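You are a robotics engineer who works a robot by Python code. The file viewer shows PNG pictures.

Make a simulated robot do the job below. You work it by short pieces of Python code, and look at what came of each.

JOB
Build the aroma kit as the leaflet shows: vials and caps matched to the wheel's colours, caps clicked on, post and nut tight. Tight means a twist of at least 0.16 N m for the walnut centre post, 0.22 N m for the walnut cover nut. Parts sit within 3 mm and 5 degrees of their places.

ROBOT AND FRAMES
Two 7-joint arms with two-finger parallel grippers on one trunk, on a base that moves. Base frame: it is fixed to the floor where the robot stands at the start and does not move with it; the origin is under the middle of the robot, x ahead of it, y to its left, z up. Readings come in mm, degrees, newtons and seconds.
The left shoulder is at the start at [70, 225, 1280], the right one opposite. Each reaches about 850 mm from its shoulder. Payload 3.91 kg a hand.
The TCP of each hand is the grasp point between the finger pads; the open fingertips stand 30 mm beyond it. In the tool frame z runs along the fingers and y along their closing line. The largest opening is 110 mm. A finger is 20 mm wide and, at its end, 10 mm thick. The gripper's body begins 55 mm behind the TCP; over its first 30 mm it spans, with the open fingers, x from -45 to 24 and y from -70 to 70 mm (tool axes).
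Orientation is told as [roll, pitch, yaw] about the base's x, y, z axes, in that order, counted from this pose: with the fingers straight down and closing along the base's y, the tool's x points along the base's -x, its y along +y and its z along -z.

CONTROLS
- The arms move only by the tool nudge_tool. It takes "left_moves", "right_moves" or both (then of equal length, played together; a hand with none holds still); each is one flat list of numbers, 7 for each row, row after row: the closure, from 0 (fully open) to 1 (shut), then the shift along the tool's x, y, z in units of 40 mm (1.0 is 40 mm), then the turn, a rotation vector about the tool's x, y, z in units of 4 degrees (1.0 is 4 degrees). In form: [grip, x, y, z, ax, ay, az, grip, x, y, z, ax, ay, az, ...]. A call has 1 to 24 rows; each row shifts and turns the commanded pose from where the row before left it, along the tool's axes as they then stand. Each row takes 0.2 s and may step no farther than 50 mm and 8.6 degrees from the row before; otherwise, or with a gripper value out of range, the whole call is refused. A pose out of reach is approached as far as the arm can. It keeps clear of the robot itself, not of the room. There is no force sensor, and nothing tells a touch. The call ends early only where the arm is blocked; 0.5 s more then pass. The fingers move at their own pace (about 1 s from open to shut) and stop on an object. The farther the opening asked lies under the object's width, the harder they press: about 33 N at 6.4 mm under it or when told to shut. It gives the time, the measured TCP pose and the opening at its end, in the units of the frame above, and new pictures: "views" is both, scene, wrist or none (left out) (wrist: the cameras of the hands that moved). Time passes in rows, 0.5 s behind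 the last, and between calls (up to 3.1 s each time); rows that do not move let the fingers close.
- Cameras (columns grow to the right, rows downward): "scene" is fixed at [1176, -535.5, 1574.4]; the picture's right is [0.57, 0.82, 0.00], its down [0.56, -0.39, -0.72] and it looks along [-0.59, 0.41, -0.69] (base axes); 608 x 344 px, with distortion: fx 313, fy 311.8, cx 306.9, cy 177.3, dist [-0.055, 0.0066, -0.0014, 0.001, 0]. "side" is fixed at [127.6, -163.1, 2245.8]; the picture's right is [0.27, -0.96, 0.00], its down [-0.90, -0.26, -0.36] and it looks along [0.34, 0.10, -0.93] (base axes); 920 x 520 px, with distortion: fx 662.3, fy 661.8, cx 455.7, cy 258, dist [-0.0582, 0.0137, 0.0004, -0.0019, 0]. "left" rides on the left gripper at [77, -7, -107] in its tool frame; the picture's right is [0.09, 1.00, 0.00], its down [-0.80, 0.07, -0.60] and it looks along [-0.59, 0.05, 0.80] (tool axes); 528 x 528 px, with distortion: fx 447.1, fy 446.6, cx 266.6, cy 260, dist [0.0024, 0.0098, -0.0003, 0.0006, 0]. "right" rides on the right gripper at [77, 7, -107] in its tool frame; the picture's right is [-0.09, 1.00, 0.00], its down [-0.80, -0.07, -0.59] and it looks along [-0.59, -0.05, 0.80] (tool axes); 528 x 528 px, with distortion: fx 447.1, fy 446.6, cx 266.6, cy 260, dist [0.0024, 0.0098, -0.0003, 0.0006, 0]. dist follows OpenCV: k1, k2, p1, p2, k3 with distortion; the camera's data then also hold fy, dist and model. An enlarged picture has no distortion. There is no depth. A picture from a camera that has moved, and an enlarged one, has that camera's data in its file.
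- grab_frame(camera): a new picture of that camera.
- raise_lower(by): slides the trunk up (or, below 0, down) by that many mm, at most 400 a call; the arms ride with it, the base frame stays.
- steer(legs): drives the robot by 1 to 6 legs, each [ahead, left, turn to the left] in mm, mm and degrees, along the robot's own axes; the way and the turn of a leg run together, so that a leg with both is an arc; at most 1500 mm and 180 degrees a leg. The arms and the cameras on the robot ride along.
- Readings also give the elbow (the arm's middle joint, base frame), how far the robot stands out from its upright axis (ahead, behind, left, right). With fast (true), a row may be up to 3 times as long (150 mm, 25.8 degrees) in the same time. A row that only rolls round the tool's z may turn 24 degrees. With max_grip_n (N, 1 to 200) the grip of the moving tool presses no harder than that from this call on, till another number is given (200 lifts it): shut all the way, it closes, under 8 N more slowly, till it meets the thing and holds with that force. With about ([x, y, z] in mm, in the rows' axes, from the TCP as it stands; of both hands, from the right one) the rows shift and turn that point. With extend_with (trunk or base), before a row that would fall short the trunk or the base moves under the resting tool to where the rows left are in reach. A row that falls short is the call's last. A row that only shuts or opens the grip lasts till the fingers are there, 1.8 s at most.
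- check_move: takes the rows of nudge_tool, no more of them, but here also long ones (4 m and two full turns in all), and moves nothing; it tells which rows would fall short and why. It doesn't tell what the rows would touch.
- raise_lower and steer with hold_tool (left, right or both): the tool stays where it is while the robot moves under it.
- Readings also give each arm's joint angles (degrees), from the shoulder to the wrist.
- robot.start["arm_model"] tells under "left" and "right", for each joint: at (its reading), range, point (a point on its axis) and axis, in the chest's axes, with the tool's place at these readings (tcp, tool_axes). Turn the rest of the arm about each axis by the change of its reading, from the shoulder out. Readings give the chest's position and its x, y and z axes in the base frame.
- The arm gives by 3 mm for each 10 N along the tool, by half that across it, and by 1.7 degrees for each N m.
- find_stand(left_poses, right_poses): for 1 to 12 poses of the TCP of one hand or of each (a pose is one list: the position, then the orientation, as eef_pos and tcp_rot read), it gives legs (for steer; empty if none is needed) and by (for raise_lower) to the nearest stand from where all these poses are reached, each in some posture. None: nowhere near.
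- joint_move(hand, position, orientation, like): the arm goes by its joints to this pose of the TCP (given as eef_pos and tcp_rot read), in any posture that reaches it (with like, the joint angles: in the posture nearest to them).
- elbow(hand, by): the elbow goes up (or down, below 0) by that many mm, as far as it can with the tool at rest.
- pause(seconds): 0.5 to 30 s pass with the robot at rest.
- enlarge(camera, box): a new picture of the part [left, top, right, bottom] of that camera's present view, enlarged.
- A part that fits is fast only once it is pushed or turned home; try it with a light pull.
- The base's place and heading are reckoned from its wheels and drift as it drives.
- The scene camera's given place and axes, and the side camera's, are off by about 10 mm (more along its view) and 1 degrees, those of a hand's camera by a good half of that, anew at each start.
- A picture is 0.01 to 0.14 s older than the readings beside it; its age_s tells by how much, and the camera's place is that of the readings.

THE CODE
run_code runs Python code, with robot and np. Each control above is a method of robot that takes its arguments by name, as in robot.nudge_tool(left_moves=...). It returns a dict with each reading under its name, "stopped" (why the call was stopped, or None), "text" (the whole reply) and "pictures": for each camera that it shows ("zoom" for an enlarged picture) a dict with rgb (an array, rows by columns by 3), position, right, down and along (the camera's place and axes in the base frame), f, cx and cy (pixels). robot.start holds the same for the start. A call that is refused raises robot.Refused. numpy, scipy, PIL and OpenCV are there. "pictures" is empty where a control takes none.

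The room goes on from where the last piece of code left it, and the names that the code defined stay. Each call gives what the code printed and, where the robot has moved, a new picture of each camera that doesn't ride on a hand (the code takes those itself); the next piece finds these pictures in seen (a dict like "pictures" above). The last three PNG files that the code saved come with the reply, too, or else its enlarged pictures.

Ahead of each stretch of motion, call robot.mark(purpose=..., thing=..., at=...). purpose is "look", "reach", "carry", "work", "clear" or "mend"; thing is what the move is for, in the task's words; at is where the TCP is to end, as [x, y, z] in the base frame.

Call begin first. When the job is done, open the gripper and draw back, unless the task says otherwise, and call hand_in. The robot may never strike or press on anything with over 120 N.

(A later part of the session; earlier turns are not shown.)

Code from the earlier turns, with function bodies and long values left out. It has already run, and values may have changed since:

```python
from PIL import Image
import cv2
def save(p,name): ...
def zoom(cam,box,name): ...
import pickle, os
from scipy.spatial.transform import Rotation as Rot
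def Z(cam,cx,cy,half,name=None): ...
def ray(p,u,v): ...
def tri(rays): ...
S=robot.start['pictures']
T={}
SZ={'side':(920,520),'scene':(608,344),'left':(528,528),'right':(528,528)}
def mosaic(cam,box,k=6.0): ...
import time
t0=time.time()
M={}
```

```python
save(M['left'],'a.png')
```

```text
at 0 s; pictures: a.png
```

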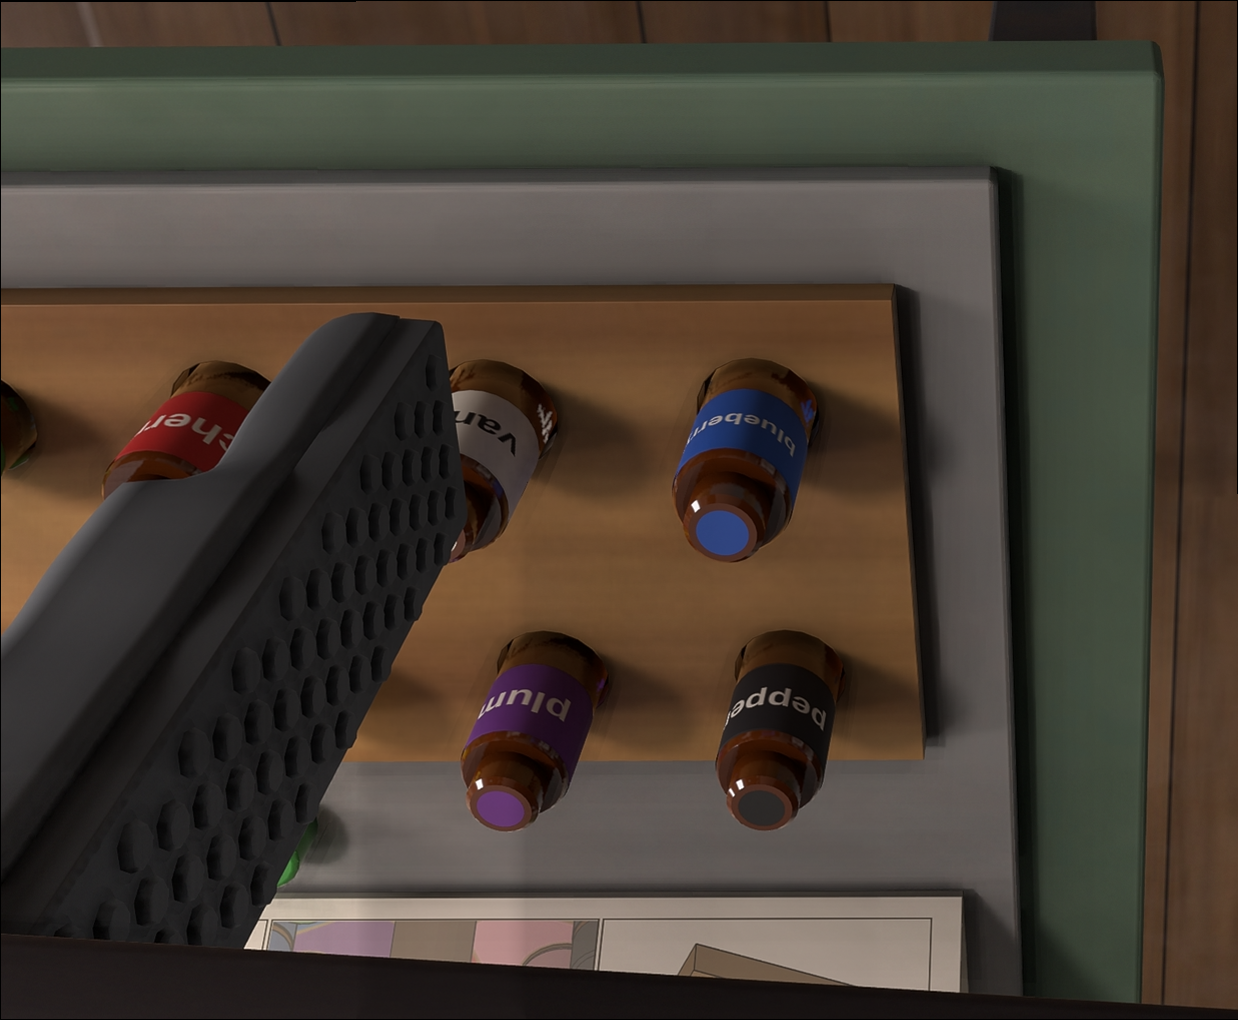

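View /workdir/runs/start0/a.png

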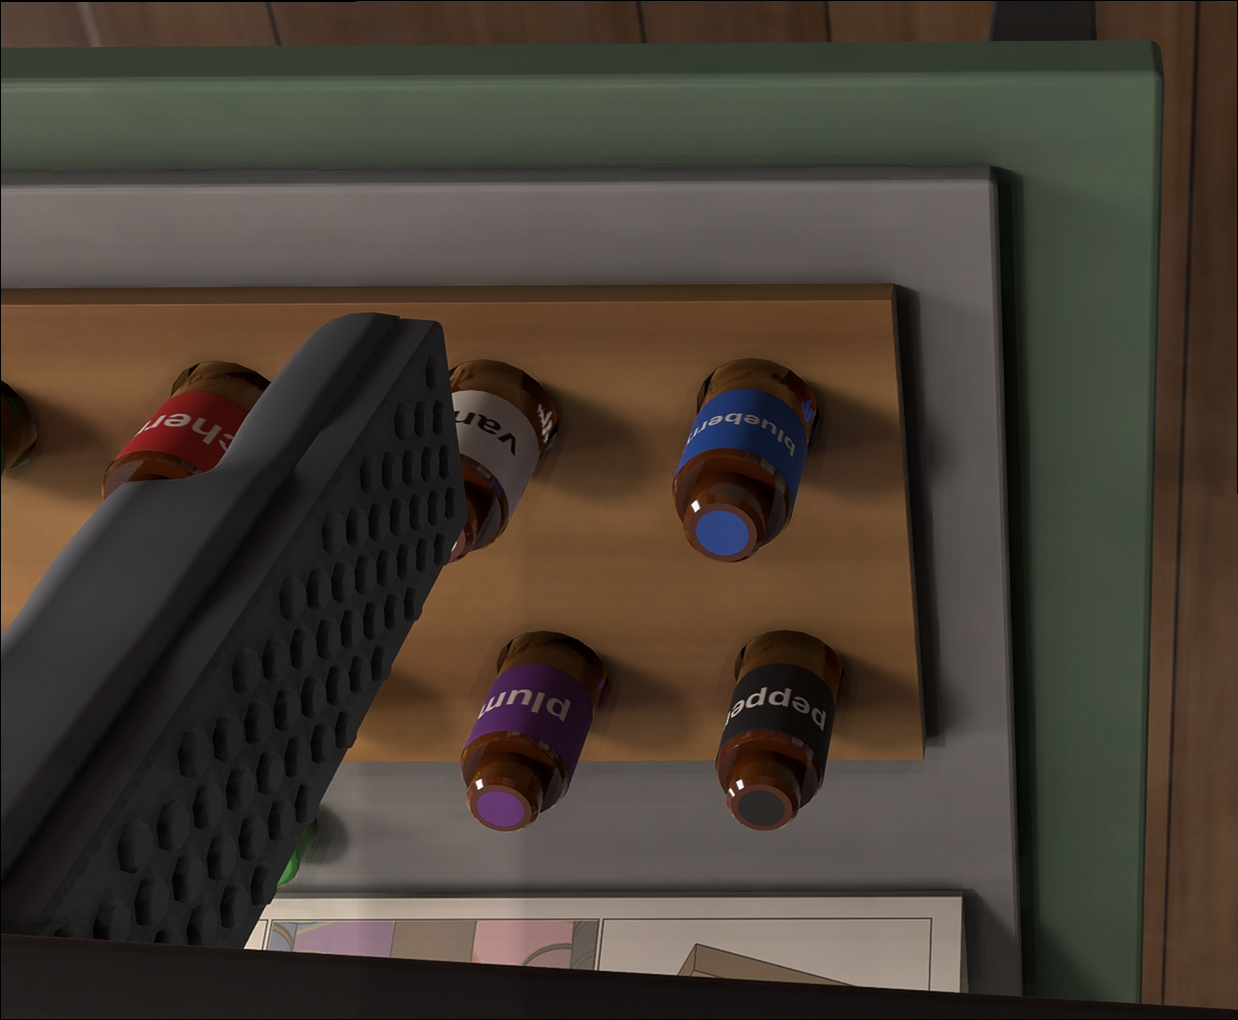

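```python
from scipy.optimize import least_squares
COL=['rose','cherry','plum','blue','thyme','lemon','vanilla','pepper']  # clockwise from above
s=2886/2324
obs0={'scene':dict(h_rose=(907,596),h_cherry=(997,601),h_plum=(1063,651),h_blue=(1069,722),h_thyme=(1003,770),h_lemon=(905,764),h_vanilla=(838,708),h_pepper=(842,638),hub=(953,679),
 bA=(950,486),bB=(1241,698),bC=(952,924),bD=(666,664),
 c_blue=(285,785),c_plum=(429,734),c_cherry=(630,1129),c_pepper=(794,1049),c_vanilla=(936,1030),c_lemon=(707,1343),c_rose=(1287,792),c_thyme=(1343,413),nut=(660,593),knob=(560,883),
 v_thyme=(1143,253),v_cherry=(1216,215),v_vanilla=(1284,180),v_blue=(1348,146),v_rose=(1246,318),v_lemon=(1318,276),v_plum=(1386,238),v_pepper=(1450,201),post=(1078,280),m_R=(123,797),r_FR=(1226,445),r_FL=(1496,277),studtop=(954,663)),
'side':{k:((v[0]+.5)*s-.5,(v[1]+.5)*s-.5) for k,v in dict(h_blue=(1361,741),h_thyme=(1457,755),h_lemon=(1518,827),h_vanilla=(1507,916),h_pepper=(1428,971),h_rose=(1329,957),h_cherry=(1270,883),h_plum=(1283,793),hub=(1395,855),
 bB=(1214,637),bC=(1630,695),bA=(1149,1022),c_rose=(1261,573),c_vanilla=(1705,672),c_pepper=(1806,747),c_cherry=(1959,802),c_lemon=(2040,651),c_blue=(1954,1298),c_thyme=(690,780),knob=(1833,1012),
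 v_pepper=(301,789),v_plum=(436,814),v_lemon=(574,839),v_rose=(713,865),v_blue=(247,947),v_vanilla=(387,973),v_cherry=(528,1000),v_thyme=(669,1027),post=(815,1028),m_R=(2065,1457),m_L=(130,1083),r_FL=(277,769),r_FR=(816,869),r_NL=(189,1037),r_NR=(747,1143),studtop=(1396,846),lf_BL=(298,663),lf_BR=(1145,817),lf_TL=(250,80),lf_TR=(1213,242)).items()},
'right':dict(h_pepper=(1479,843),h_vanilla=(1370,959),h_lemon=(1390,1080),h_thyme=(1512,1141),h_blue=(1670,1116),hub=(1581,987),bD=(1157,758),bA=(1981,603),bC=(1277,1277),c_blue=(414,627),c_plum=(700,635),c_cherry=(767,1266),c_pepper=(1000,1267),nut=(1263,537),knob=(812,967),m_R=(117,429),studtop=(1588,1014)),
'left':dict(v_blue=(722,533),v_plum=(501,807),v_pepper=(761,807),r_NL=(893,299),r_FL=(924,758),m_L=(991,181),lf_BL=(962,897))}
obs0['scene'].update(lf_TL=(2010,52),lf_TR=(1513,381))
def camRt(p,P,noise=None):
    R=np.stack([p['right'],p['down'],p['along']],1).astype(float)
    U,_,Vt=np.linalg.svd(R); R=U@Vt
    c=P['cam_'+p['cam']]
    o=np.array(p['position'],float)+R@c[:3]
    R=R@Rot.from_rotvec(np.radians(c[3:])).as_matrix()
    if noise is not None:
        o=o+noise[:3]; R=Rot.from_rotvec(np.radians(noise[3:])).as_matrix()@R
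    return R,o
def proj(p,X,P=None,Rt=None):
    R,o=Rt if Rt is not None else camRt(p,P if P is not None else PAR)
    q=(np.atleast_2d(X)-o)@R
    return np.stack([p['f']*q[:,0]/q[:,2]+p['cx'],p['f']*q[:,1]/q[:,2]+p['cy']],1)
def cray(p,u,v,P=None):
    R,o=camRt(p,P if P is not None else PAR)
    d=R@np.array([(u-p['cx'])/p['f'],(v-p['cy'])/p['f'],1]); return o,d/np.linalg.norm(d)
def onz(p,u,v,z,P=None):
    o,d=cray(p,u,v,P); return o+d*(z-o[2])/d[2]
PAR={'cam_'+c:np.zeros(6) for c in SZ}
names=sorted({k for c in obs0 for k in obs0[c]})
for n in names:
    rs=[cray(M[c],*obs0[c][n]) for c in obs0 if n in obs0[c]]
    PAR[n]=tri(rs)[0] if len(rs)>1 else onz(M['side'],*obs0['side'][n],850)
def solve(P,free,fun,**kw):
    sz=[len(np.atleast_1d(P[k])) for k in free]; ix=np.cumsum([0]+sz)
    def un(x):
        Q=dict(P)
        for k,a,b in zip(free,ix[:-1],ix[1:]): Q[k]=x[a:b]
        return Q
    r=least_squares(lambda x:fun(un(x)),np.concatenate([np.atleast_1d(P[k]).astype(float) for k in free]),x_scale='jac',**kw)
    try: sd=np.sqrt(np.diag(np.linalg.pinv(r.jac.T@r.jac)))
    except Exception: sd=r.x*0
    return un(r.x),{k:sd[a:b] for k,a,b in zip(free,ix[:-1],ix[1:])},r
def camprior(P):
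    r=[]
    for c in SZ:
        sg=np.array([8,8,14,.7,.7,.7]) if c in('side','scene') else np.array([4,4,7,.4,.4,.4])
        r.append(P['cam_'+c]/sg)
    return np.concatenate(r)
groups=[[n for n in names if n.startswith('h_')]+['hub','bA','bB','bC','bD'],[n for n in names if n.startswith('c_')],[n for n in names if n.startswith('v_')],['m_R','m_L'],[n for n in names if n.startswith('r_')],['lf_BL','lf_BR'],['lf_TL','lf_TR']]
def fun0(P):
    r=[camprior(P)]
    for c in obs0:
        ks=list(obs0[c]); r.append(((proj(M[c],np.array([P[k] for k in ks]),P)-np.array([obs0[c][k] for k in ks]))/1.2).ravel())
    for g in groups:
        z=np.array([P[k][2] for k in g]); r.append((z-z.mean())/0.1)
    return np.concatenate(r)
PAR,SD,r=solve(PAR,list(PAR),fun0)
np.set_printoptions(precision=2,suppress=True,linewidth=170)
print(r.cost,len(r.fun))
for k in PAR: print(k,PAR[k],SD[k])
for c in obs0:
    ks=list(obs0[c]); e=proj(M[c],np.array([PAR[k] for k in ks]))-np.array([obs0[c][k] for k in ks]); print(c,np.sqrt((e**2).mean()),[(k,x) for k,x in zip(ks,e) if np.abs(x).max()>2])
```

```text
35.05532406374215 267
cam_side [-4.61  3.04 -2.78  0.33  0.2  -0.53] [4.42 4.05 7.58 0.14 0.16 0.2 ]
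cam_scene [ 2.97  8.74 10.28 -0.76  0.59 -1.53] [4.49 5.09 6.48 0.13 0.18 0.16]
cam_left [-0.69  1.23 -1.16  0.05 -0.33  0.09] [3.56 3.09 4.39 0.26 0.28 0.23]
cam_right [-0.45  0.   -4.5   1.22  0.08  0.11] [3.13 2.91 4.11 0.12 0.2  0.18]
bA [610.98 -13.7  863.93] [3.54 2.89 4.66]
bB [810.38  12.42 863.91] [4.25 3.12 4.66]
bC [ 836.79 -187.66  863.91] [4.38 3.45 4.66]
bD [ 637.71 -213.88  863.92] [3.67 3.26 4.66]
c_blue [ 592.52 -398.7   847.25] [3.72 3.97 4.74]
c_cherry [ 835.15 -353.1   847.26] [4.48 4.02 4.74]
c_lemon [ 926.14 -374.45  847.25] [4.88 4.23 4.74]
c_pepper [ 842.39 -276.41  847.28] [4.44 3.74 4.74]
c_plum [ 601.15 -327.24  847.25] [3.66 3.65 4.74]
c_rose [858.44   1.83 847.26] [4.46 3.22 4.74]
c_thyme [673.05 234.24 847.26] [3.9  3.25 4.74]
c_vanilla [ 867.99 -220.04  847.26] [4.52 3.61 4.74]
h_blue [776.55 -70.01 863.93] [4.1  3.13 4.66]
h_cherry [693.73 -48.21 863.93] [3.8  3.   4.66]
h_lemon [ 754.37 -152.78  863.95] [4.02 3.24 4.66]
h_pepper [ 671.73 -130.73  863.93] [3.73 3.08 4.66]
h_plum [739.63 -41.82 863.94] [3.96 3.05 4.66]
h_rose [665.59 -84.77 863.93] [3.71 3.02 4.66]
h_thyme [ 782.48 -115.92  863.94] [4.13 3.21 4.66]
h_vanilla [ 708.65 -159.04  863.94] [3.86 3.19 4.66]
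hub [ 723.96 -100.38  863.94] [3.9  3.09 4.66]
knob [ 712.4  -317.34  845.96] [3.98 3.72 4.76]
lf_BL [682.76 442.91 835.  ] [4.33 4.11 5.11]
lf_BR [721.68  21.12 835.  ] [4.   3.02 5.12]
lf_TL [ 833.4   455.67 1097.75] [4.69 4.13 3.98]
lf_TR [ 872.76   35.67 1097.78] [4.47 3.16 3.98]
m_L [458.94 438.56 828.17] [3.76 3.9  4.87]
m_R [ 541.27 -463.98  828.16] [3.73 4.27 4.86]
nut [ 584.39 -184.53  851.39] [3.53 3.13 4.77]
post [549.64 122.83 910.75] [3.47 2.9  4.6 ]
r_FL [625.42 429.5  839.04] [4.05 3.96 4.85]
r_FR [649.61 163.41 839.01] [3.78 3.07 4.85]
r_NL [485.61 416.99 839.03] [3.74 3.8  4.85]
r_NR [510.08 150.05 839.03] [3.46 2.96 4.85]
studtop [ 723.56 -100.9   875.76] [3.9  3.09 4.64]
v_blue [518.48 384.65 896.36] [3.7  3.6  4.58]
v_cherry [530.4  254.21 896.36] [3.57 3.19 4.58]
v_lemon [610.49 261.7  896.36] [3.75 3.25 4.58]
v_pepper [598.46 391.6  896.35] [3.89 3.69 4.58]
v_plum [604.22 326.94 896.34] [3.82 3.47 4.58]
v_rose [616.47 196.2  896.35] [3.69 3.08 4.58]
v_thyme [536.09 188.85 896.36] [3.51 3.01 4.58]
v_vanilla [524.59 319.65 896.35] [3.65 3.4  4.58]
scene 0.6589351229625383 [('bC', array([ 2.02, -2.05]))]
side 0.5470681267494886 [('m_R', array([-0.77, -2.19]))]
right 0.5746830837698425 []
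left 0.40586547847307175 []
at 0 s; pictures: none, as the robot has not moved
```

```python
a=Z('scene',248,60,70,'a.png'); 
a=Z('scene',400,25,50,'b.png')
a=Z('side',150,250,90,'c.png')
R0t=np.diag([-1.,1,-1])
def rpy2R(r): return Rot.from_euler('xyz',r,degrees=True).as_matrix()@R0t
def R2rpy(R): return Rot.from_matrix(R@R0t.T).as_euler('xyz',degrees=True)
st=robot.start
for h in ('left','right'):
    Rt=rpy2R(st[h+'_tcp_rot']); p=np.array(st[h+'_eef_pos'])
    pts=np.array([[x,y,30] for y in(-55,55) for x in (10,-10)])
    print(h,proj(M[h],p+pts@Rt.T))
    Rc,oc=camRt(M[h],{'cam_'+h:np.zeros(6)}); print(Rt.T@(oc-p),Rt.T@Rc)
```

```text
Traceback (most recent call last):
  File "code10", line 2, in <module>
    a=Z('scene',400,25,50,'b.png')
  File "code5", line 6, in Z
    p=robot.enlarge(camera=cam,box=[cx-half,cy-hh,cx+half,cy+hh])['pictures']['zoom']
      ~~~~~~~~~~~~~^^^^^^^^^^^^^^^^^^^^^^^^^^^^^^^^^^^^^^^^^^^^^^
Refused: -3.2894736842105274 is not a number from 0 to 344
at 0 s; pictures: a.png
```

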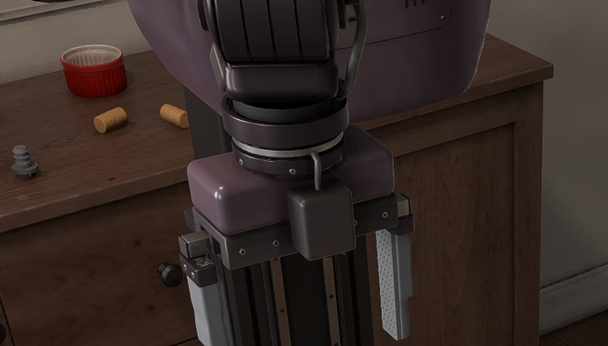

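```python
def Z(cam,cx,cy,half,name=None):
    W,H=SZ[cam]
    hh=half*H/W
    cx=min(max(cx,half),W-half); cy=min(max(cy,hh),H-hh)
    p=robot.enlarge(camera=cam,box=[float(max(0,cx-half)),float(max(0,cy-hh)),float(min(W,cx+half)),float(min(H,cy+hh))])['pictures']['zoom']
    p=dict(p); p['cam']=cam
    if name: save(p,name)
    return p
H1=mosaic('scene',[150,0,450,130]); save(H1,'a.png')
H2=mosaic('side',[60,170,230,320]); save(H2,'b.png')
R0t=np.diag([-1.,1,-1])
def rpy2R(r): return Rot.from_euler('xyz',r,degrees=True).as_matrix()@R0t
def R2rpy(R): return Rot.from_matrix(R@R0t.T).as_euler('xyz',degrees=True)
st=robot.start
for h in ('left','right'):
    Rt=rpy2R(st[h+'_tcp_rot']); p=np.array(st[h+'_eef_pos'])
    pts=np.array([[x,y,30] for y in(-55,55) for x in (10,-10)])
    print(h,proj(M[h],p+pts@Rt.T),proj(H1,p+pts@Rt.T),proj(H2,p+pts@Rt.T))
    Rc,oc=camRt(M[h],{'cam_'+h:np.zeros(6)}); print(Rt.T@(oc-p),Rt.T@Rc)
```

```text
left [[ 446.36  301.04]
 [ 473.42  505.53]
 [1728.73  399.42]
 [1663.96  590.51]] [[1453.28  316.18]
 [1476.11  327.32]
 [1574.17  282.62]
 [1597.28  293.02]] [[864.99 689.79]
 [892.21 630.68]
 [535.86 594.35]
 [564.7  536.3 ]]
[  78.29   -7.58 -107.84] [[ 0.09 -0.8  -0.59]
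 [ 1.    0.07  0.05]
 [-0.   -0.6   0.8 ]]
right [[ 426.44  625.31]
 [ 488.08  811.8 ]
 [1690.46  525.11]
 [1665.13  724.39]] [[512.04 668.26]
 [531.07 689.01]
 [729.32 603.05]
 [750.24 621.83]] [[3102.41 1014.82]
 [3117.45  951.6 ]
 [2740.63  912.06]
 [2757.67  850.01]]
[  78.      7.18 -106.08] [[-0.08 -0.8  -0.59]
 [ 1.   -0.07 -0.05]
 [-0.   -0.6   0.8 ]]
at 0 s; pictures: a.png, b.png
```

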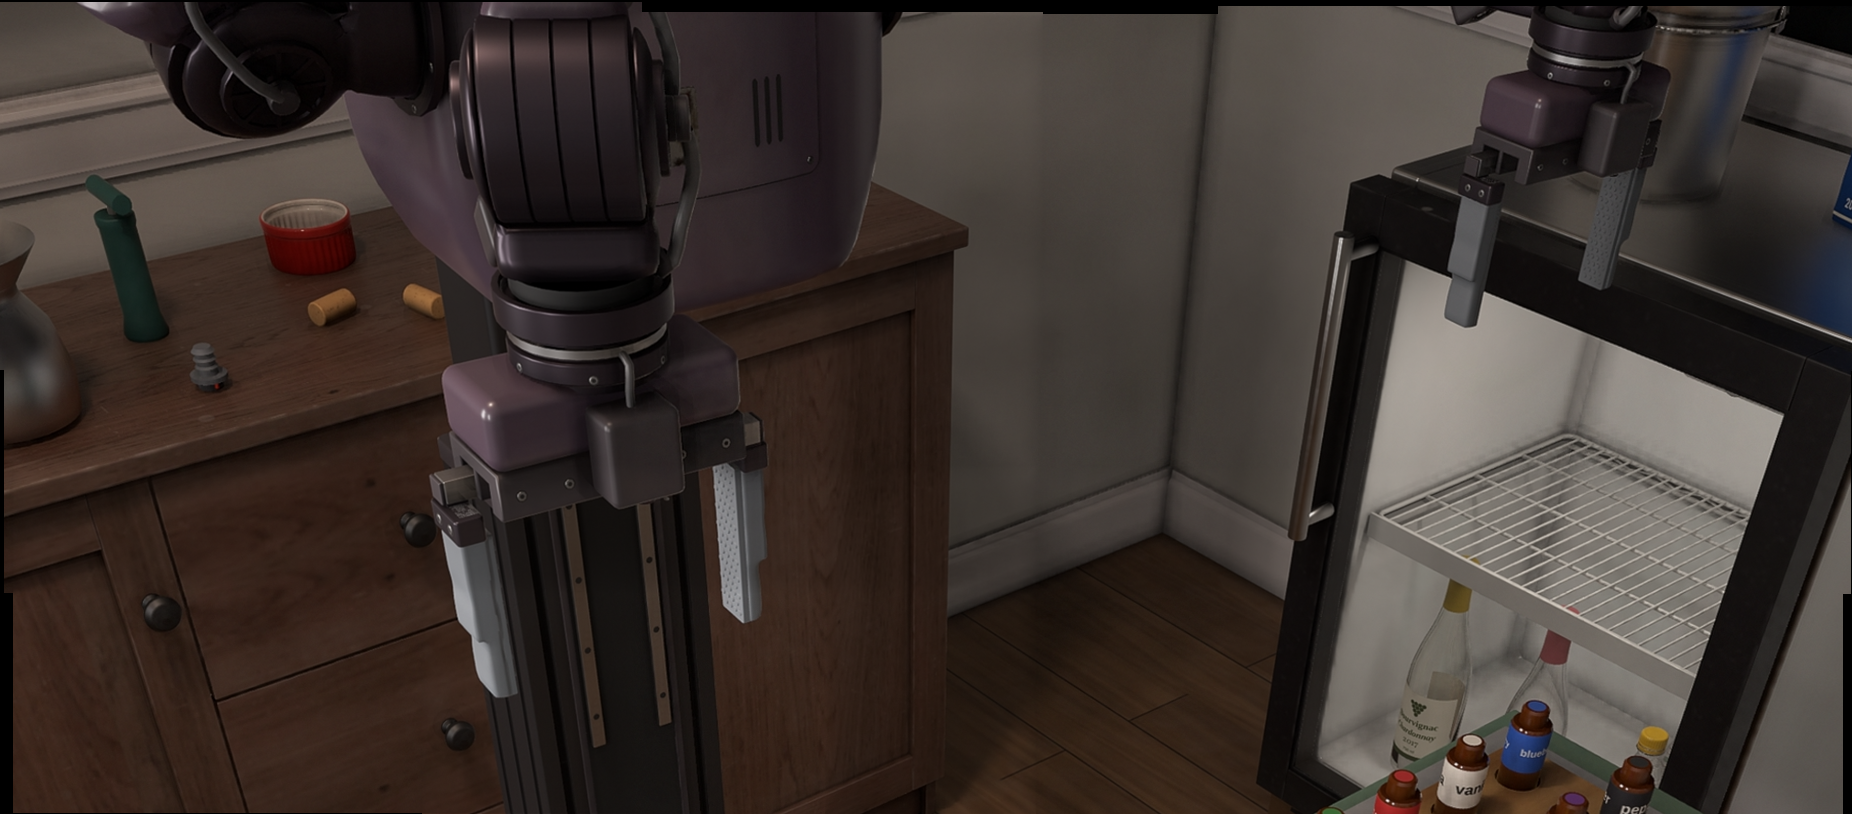

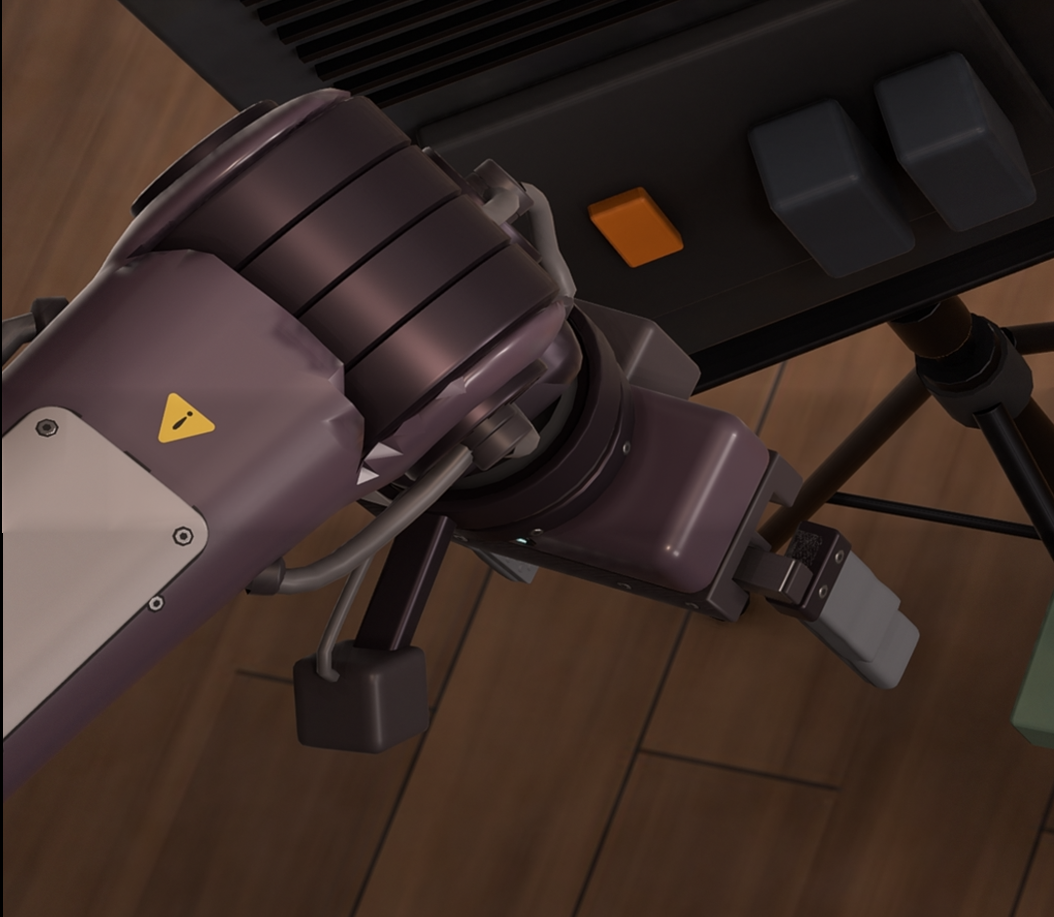

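```python
def crop(p,u,v,h,k,draw=None,gain=1.0,grid=10):
    u0,v0=int(round(u-h)),int(round(v-h))
    Mx=np.array([[k,0,-u0*k+(k-1)/2],[0,k,-v0*k+(k-1)/2]],float)
    im=cv2.warpAffine(np.asarray(p['rgb']),Mx,(int(2*h*k),int(2*h*k)),flags=cv2.INTER_CUBIC)
    if gain!=1: im=(255*(im/255.)**(1/gain)).astype('uint8')
    im=np.ascontiguousarray(im)
    if grid:
        for g in range((u0//grid+1)*grid,u0+2*h,grid):
            x=int((g-u0)*k+(k-1)/2); cv2.line(im,(x,0),(x,6),(255,255,0),1)
            if g%(2*grid)==0: cv2.putText(im,str(g),(x-14,18),0,.36,(255,255,0),1)
        for g in range((v0//grid+1)*grid,v0+2*h,grid):
            y=int((g-v0)*k+(k-1)/2); cv2.line(im,(0,y),(6,y),(255,255,0),1)
            if g%(2*grid)==0: cv2.putText(im,str(g),(8,y+4),0,.36,(255,255,0),1)
    for d in draw or []:
        pts,col=d[0],d[1]
        q=(np.atleast_2d(pts)-[u0,v0])*k+(k-1)/2
        if len(d)>2 and d[2]=='l': cv2.polylines(im,[np.round(q*16).astype(np.int32)],False,col,1,cv2.LINE_AA,4)
        else:
            for x in q: cv2.circle(im,tuple(np.round(x*16).astype(int).tolist()),16 if len(q)>8 else 40,col,-1,cv2.LINE_AA,4)
    return im
def sheet(ims,n,name):
    h=max(i.shape[0] for i in ims); w=max(i.shape[1] for i in ims)
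    out=np.zeros((h*((len(ims)+n-1)//n),w*n,3),'uint8')
    for j,i in enumerate(ims): out[(j//n)*h:(j//n)*h+i.shape[0],(j%n)*w:(j%n)*w+i.shape[1]]=i
    Image.fromarray(out).save(name)
M['leftF']=mosaic('left',[0,140,528,370],3)
save(M['leftF'],'b.png')
sheet([crop(H1,500,675,40,6),crop(H1,742,600,40,6),crop(H1,1462,310,40,6),crop(H1,1597,270,40,6),crop(H2,885,650,60,4,gain=1.5),crop(M['side'],1785,1540,60,4,gain=1.5)],3,'a.png')
```

```text
at 0 s; pictures: b.png, a.png
```

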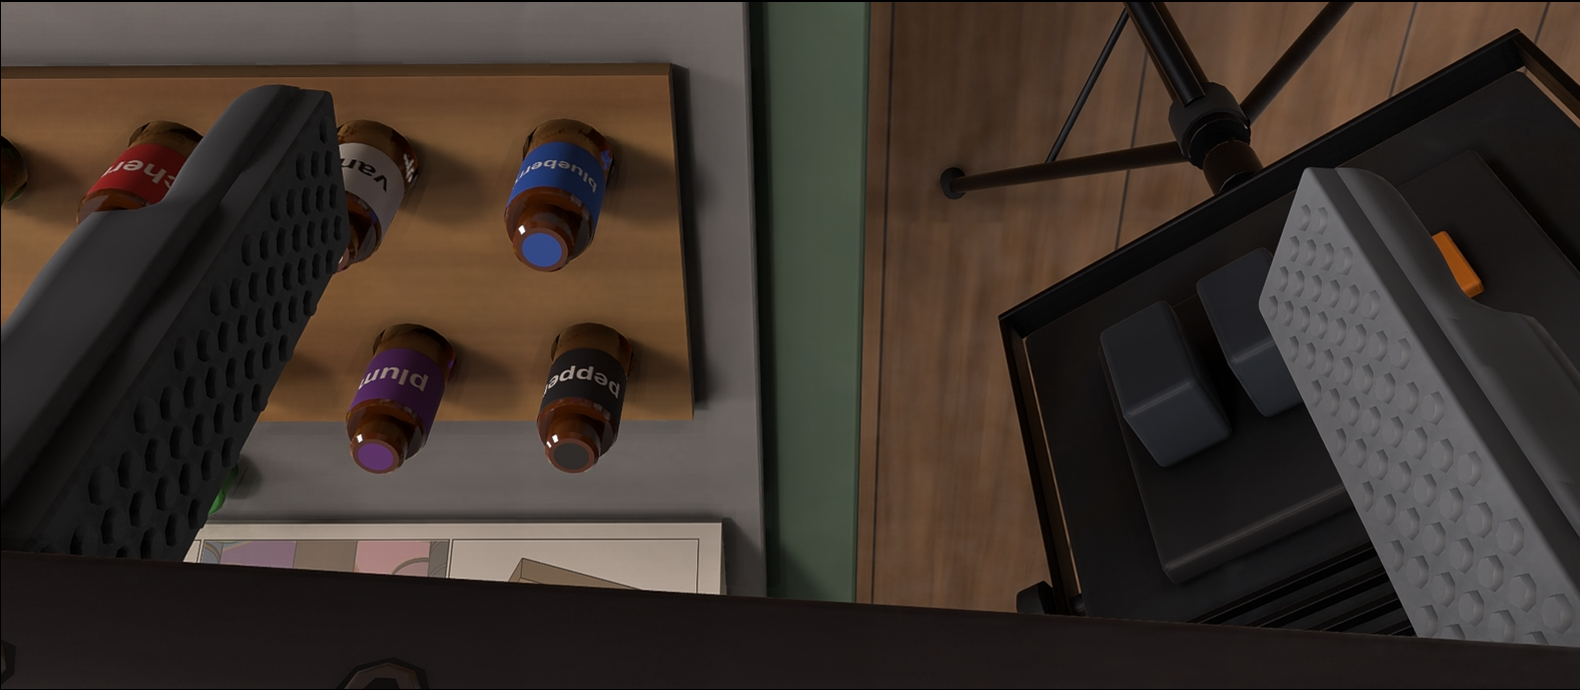

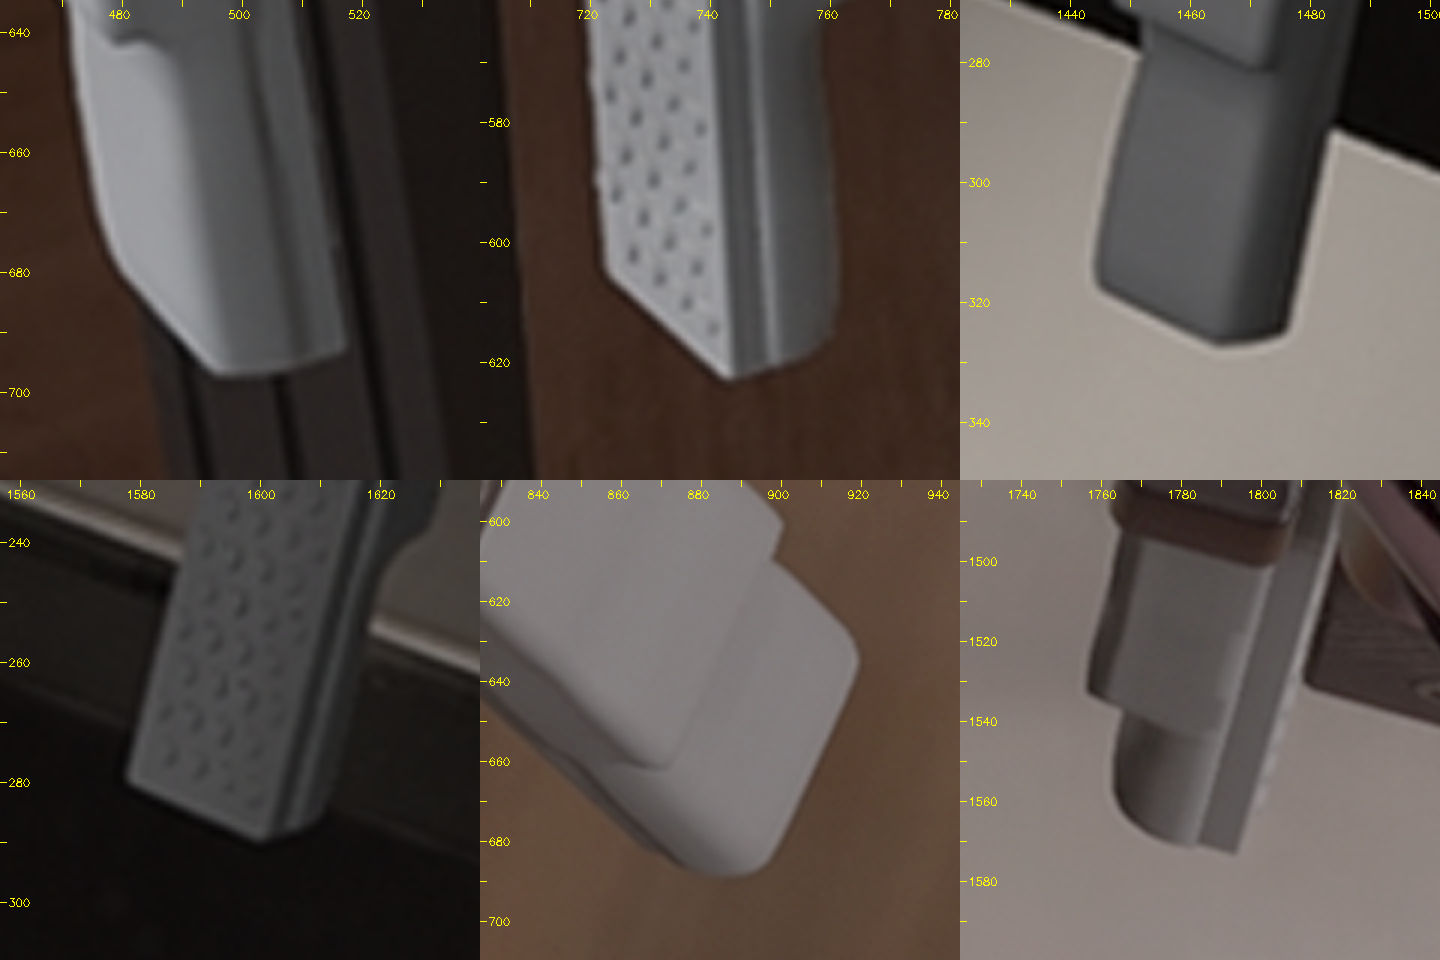

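```python
ims=[crop(M['right'],u,v,50,4,gain=1.8) for u,v in [(352,674),(416,850),(1643,571),(1620,762)]]+[crop(M['leftF'],u,v,50,4,gain=1.8) for u,v in [(330,93),(349,238),(1307,168),(1259,305)]]
sheet(ims,4,'a.png')
```

```text
at 0 s; pictures: a.png
```

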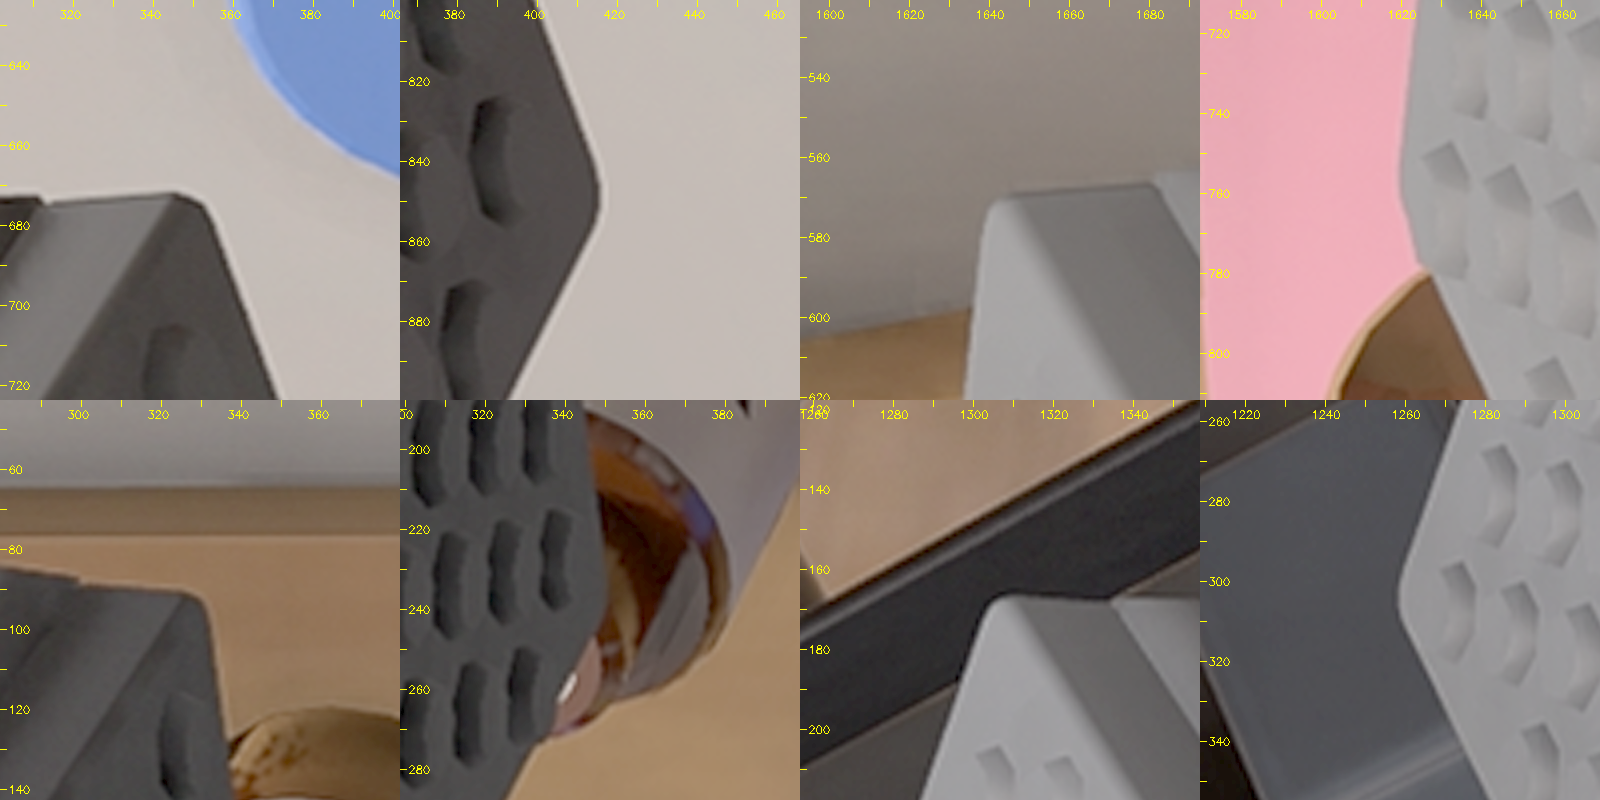

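```python
FO=[('right',H1,-1,-1,(517.5,693)),('right',H1,1,1,(722.5,605.5)),('right',H1,1,-1,(743.5,623.3)),('left',H1,-1,-1,(1476.5,325.5)),('left',H1,1,1,(1577.5,279.8)),('left',H1,1,-1,(1600.5,290.3)),('right',M['side'],1,1,(1794,1573.5)),
('right',M['right'],-1,1,(351,666)),('right',M['right'],-1,-1,(418,849)),('right',M['right'],1,1,(1640,562)),('right',M['right'],1,-1,(1618.5,762)),
('left',M['leftF'],-1,1,(331,85)),('left',M['leftF'],-1,-1,(350.5,238)),('left',M['leftF'],1,1,(1306,161)),('left',M['leftF'],1,-1,(1256.5,305))]
PAR['fing']=np.array([10,0.3,30.]); PAR['n_left']=np.zeros(6); PAR['n_right']=np.zeros(6)
def fres(P):
    r=[]
    for h,p,sy,sx,uv in FO:
        n=P['n_'+h]
        Rt=Rot.from_rotvec(np.radians(n[3:])).as_matrix()@rpy2R(st[h+'_tcp_rot']); t=np.array(st[h+'_eef_pos'])+n[:3]
        X=t+Rt@np.array([sx*P['fing'][0],sy*(55+P['fing'][1]),P['fing'][2]])
        r.append((proj(p,X,P)[0]-uv)/(1.5 if p['cam']==h else 0.8))
    return np.concatenate(r)
def fun1(P):
    return np.concatenate([fun0(P),fres(P),(P['fing']-[10,.3,30])/[1,.5,.7],P['n_left']/[.7,.7,.7,.15,.15,.15],P['n_right']/[.7,.7,.7,.15,.15,.15]])
PAR,SD,r=solve(PAR,list(PAR),fun1)
print(r.cost,len(r.fun)); print(fres(PAR))
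for k in PAR: print(k,PAR[k],SD[k])
def circ(c,r,n=72,a0=0,a1=360):
    a=np.radians(np.linspace(a0,a1,n)); return np.array(c)+r*np.stack([np.cos(a),np.sin(a),0*a],1)
def ov(p,cen,rings,h,k,gain=1.3,P=None):
    cen=np.array(cen,float); zm=np.mean([z for z,r in rings])
    u,v=proj(p,[cen[0],cen[1],zm],P)[0]
    return crop(p,u,v,h,k,[(proj(p,circ([cen[0],cen[1],z],r,40),P),(0,255,255)) for z,r in rings],gain=gain,grid=0)
zm=PAR['m_R'][2]; zt=PAR['v_blue'][2]
rings=[(zt,6.5),(zt,9),(zt-13,13.5),(PAR['r_FL'][2],13.5)]
sheet([ov(M['left'],PAR['v_blue'],rings,125,3),ov(M['scene'],PAR['v_rose'],rings,62,6),ov(M['side'],PAR['v_rose'],rings,75,5),ov(M['scene'],PAR['post'],[(PAR['post'][2],4),(PAR['post'][2]-24,14),(zm,14)],75,5)],2,'a.png')
```

```text
43.98621189731418 312
[ 0.55 -0.01  0.17 -0.94  0.35  0.58  0.13  0.02 -0.29  0.17  0.14  0.11  0.72  0.26 -0.14 -0.7   0.14  0.59  0.15  0.63 -0.07 -0.69 -0.28  0.11  0.16  0.15  0.07  0.32
  0.08 -0.59]
cam_side [-1.15  6.47  8.3   0.39 -0.09 -0.51] [2.11 2.19 2.45 0.1  0.09 0.08]
cam_scene [ 4.38  5.14 22.7  -0.74  0.62 -1.49] [2.02 2.08 2.19 0.1  0.11 0.07]
cam_left [-1.21  0.44 -1.13  0.18 -0.23  0.09] [0.96 0.93 0.96 0.14 0.21 0.12]
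cam_right [ 4.86 -3.43 -3.2   1.17  0.06  0.13] [0.71 0.82 0.9  0.1  0.08 0.08]
bA [607.76 -10.45 864.79] [0.75 0.78 1.12]
bB [805.42  15.56 864.78] [1.06 0.97 1.12]
bC [ 831.43 -182.77  864.77] [1.22 0.95 1.12]
bD [ 634.13 -208.63  864.78] [0.9  0.84 1.12]
c_blue [ 589.3  -391.73  848.24] [0.99 1.06 1.16]
c_cherry [ 829.67 -346.6   848.25] [1.34 1.1  1.16]
c_lemon [ 919.73 -367.67  848.23] [1.52 1.17 1.16]
c_pepper [ 836.91 -270.65  848.27] [1.29 1.02 1.16]
c_plum [ 597.86 -320.88  848.23] [0.95 0.96 1.16]
c_rose [853.01   5.14 848.24] [1.14 1.03 1.16]
c_thyme [669.41 235.68 848.24] [0.87 1.05 1.16]
c_vanilla [ 862.27 -214.75  848.24] [1.29 1.03 1.16]
h_blue [771.82 -66.22 864.79] [1.02 0.88 1.12]
h_cherry [689.79 -44.64 864.8 ] [0.92 0.85 1.12]
h_lemon [ 749.78 -148.21  864.81] [1.03 0.87 1.12]
h_pepper [ 667.9  -126.38  864.8 ] [0.88 0.8  1.12]
h_plum [735.27 -38.27 864.81] [0.98 0.89 1.12]
h_rose [661.89 -80.9  864.8 ] [0.9  0.83 1.12]
h_thyme [ 777.67 -111.7   864.81] [1.06 0.88 1.12]
h_vanilla [ 704.47 -154.42  864.81] [0.96 0.83 1.12]
hub [719.68 -96.31 864.8 ] [0.94 0.83 1.12]
knob [ 708.09 -311.18  847.02] [1.11 0.99 1.24]
lf_BL [679.09 443.25 836.02] [1.17 1.48 1.8 ]
lf_BR [717.54  24.27 836.02] [1.15 0.97 1.8 ]
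lf_TL [ 828.81  454.91 1096.65] [1.02 1.46 1.25]
lf_TR [ 867.5    37.75 1096.69] [1.12 1.02 1.24]
m_L [456.72 438.66 829.38] [0.9  1.18 1.23]
m_R [ 538.51 -456.3   829.37] [1.05 1.18 1.23]
nut [ 581.33 -179.54  852.38] [0.86 0.8  1.26]
post [547.08 124.73 911.19] [0.75 0.86 1.29]
r_FL [622.21 429.81 839.95] [0.93 1.32 1.25]
r_FR [646.16 165.41 839.92] [0.85 0.98 1.25]
r_NL [483.34 417.22 839.94] [0.83 1.15 1.25]
r_NR [507.75 151.96 839.94] [0.82 0.91 1.25]
studtop [719.28 -96.83 876.51] [0.97 0.83 1.21]
v_blue [516.2  384.95 896.81] [0.77 1.04 1.08]
v_cherry [528.   255.27 896.81] [0.78 0.98 1.08]
v_lemon [607.44 262.77 896.81] [0.81 1.03 1.08]
v_pepper [595.61 391.95 896.8 ] [0.84 1.15 1.08]
v_plum [601.33 327.67 896.79] [0.83 1.13 1.09]
v_rose [613.37 197.71 896.8 ] [0.79 0.96 1.08]
v_thyme [533.64 190.36 896.81] [0.76 0.9  1.08]
v_vanilla [522.23 320.3  896.8 ] [0.81 1.06 1.08]
fing [ 9.99  0.72 29.88] [0.06 0.16 0.69]
n_left [-0.08  0.05  0.16  0.05 -0.01 -0.07] [0.65 0.68 0.6  0.13 0.15 0.12]
n_right [ 0.2  -0.2  -0.03 -0.02 -0.02  0.  ] [0.64 0.68 0.59 0.11 0.15 0.1 ]
at 0 s; pictures: a.png
```

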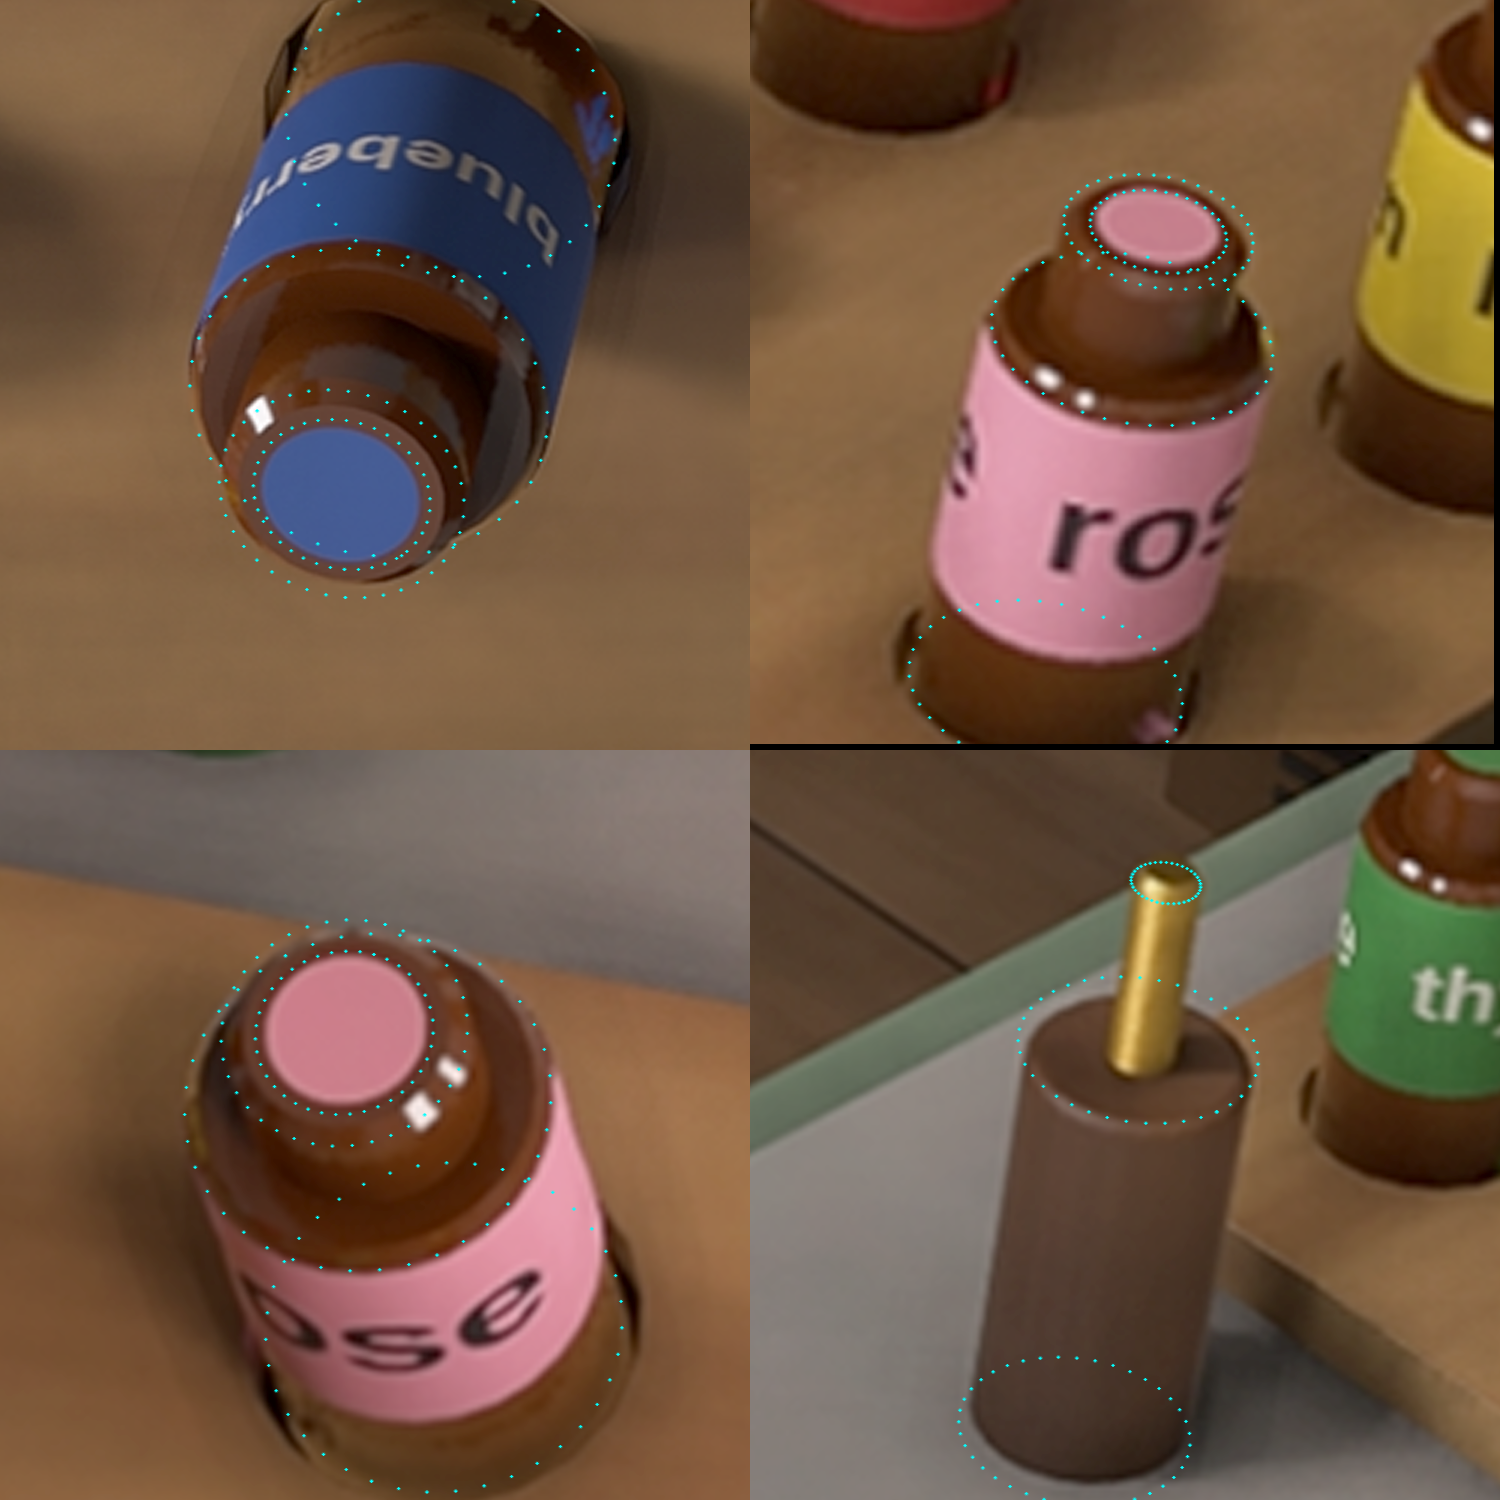

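```python
zb=PAR['hub'][2]; zc=PAR['c_blue'][2]
ims=[ov(M['right'],PAR['h_pepper'],[(zb,14.3),(zb-20,14.3)],80,3,gain=1.8),ov(M['side'],PAR['h_pepper'],[(zb,14.3),(zb-20,14.3)],60,4,gain=1.8),
ov(M['right'],PAR['c_blue'],[(zc,11.5),(zc-1.5,13),(zm,13)],80,3),ov(M['right'],PAR['nut'],[(PAR['nut'][2],15),(zm,16)],96,2.5),
ov(M['right'],PAR['knob'],[(PAR['knob'][2],14),(PAR['knob'][2],5),(zm+3,14)],60,4),ov(M['right'],PAR['knob'],[(zm+3,77),(zm,77)],300,.8),
ov(M['right'],PAR['hub'],[(zb,22),(zb,4),(zb+12,3)],96,2.5),ov(M['scene'],PAR['c_cherry'],[(zc,11.5),(zc-1.5,13),(zm,13)],48,5),ov(M['scene'],PAR['bC'],[(zb,.1),(zm,.1)],48,5)]
sheet(ims,3,'a.png')
```

```text
at 0 s; pictures: a.png
```

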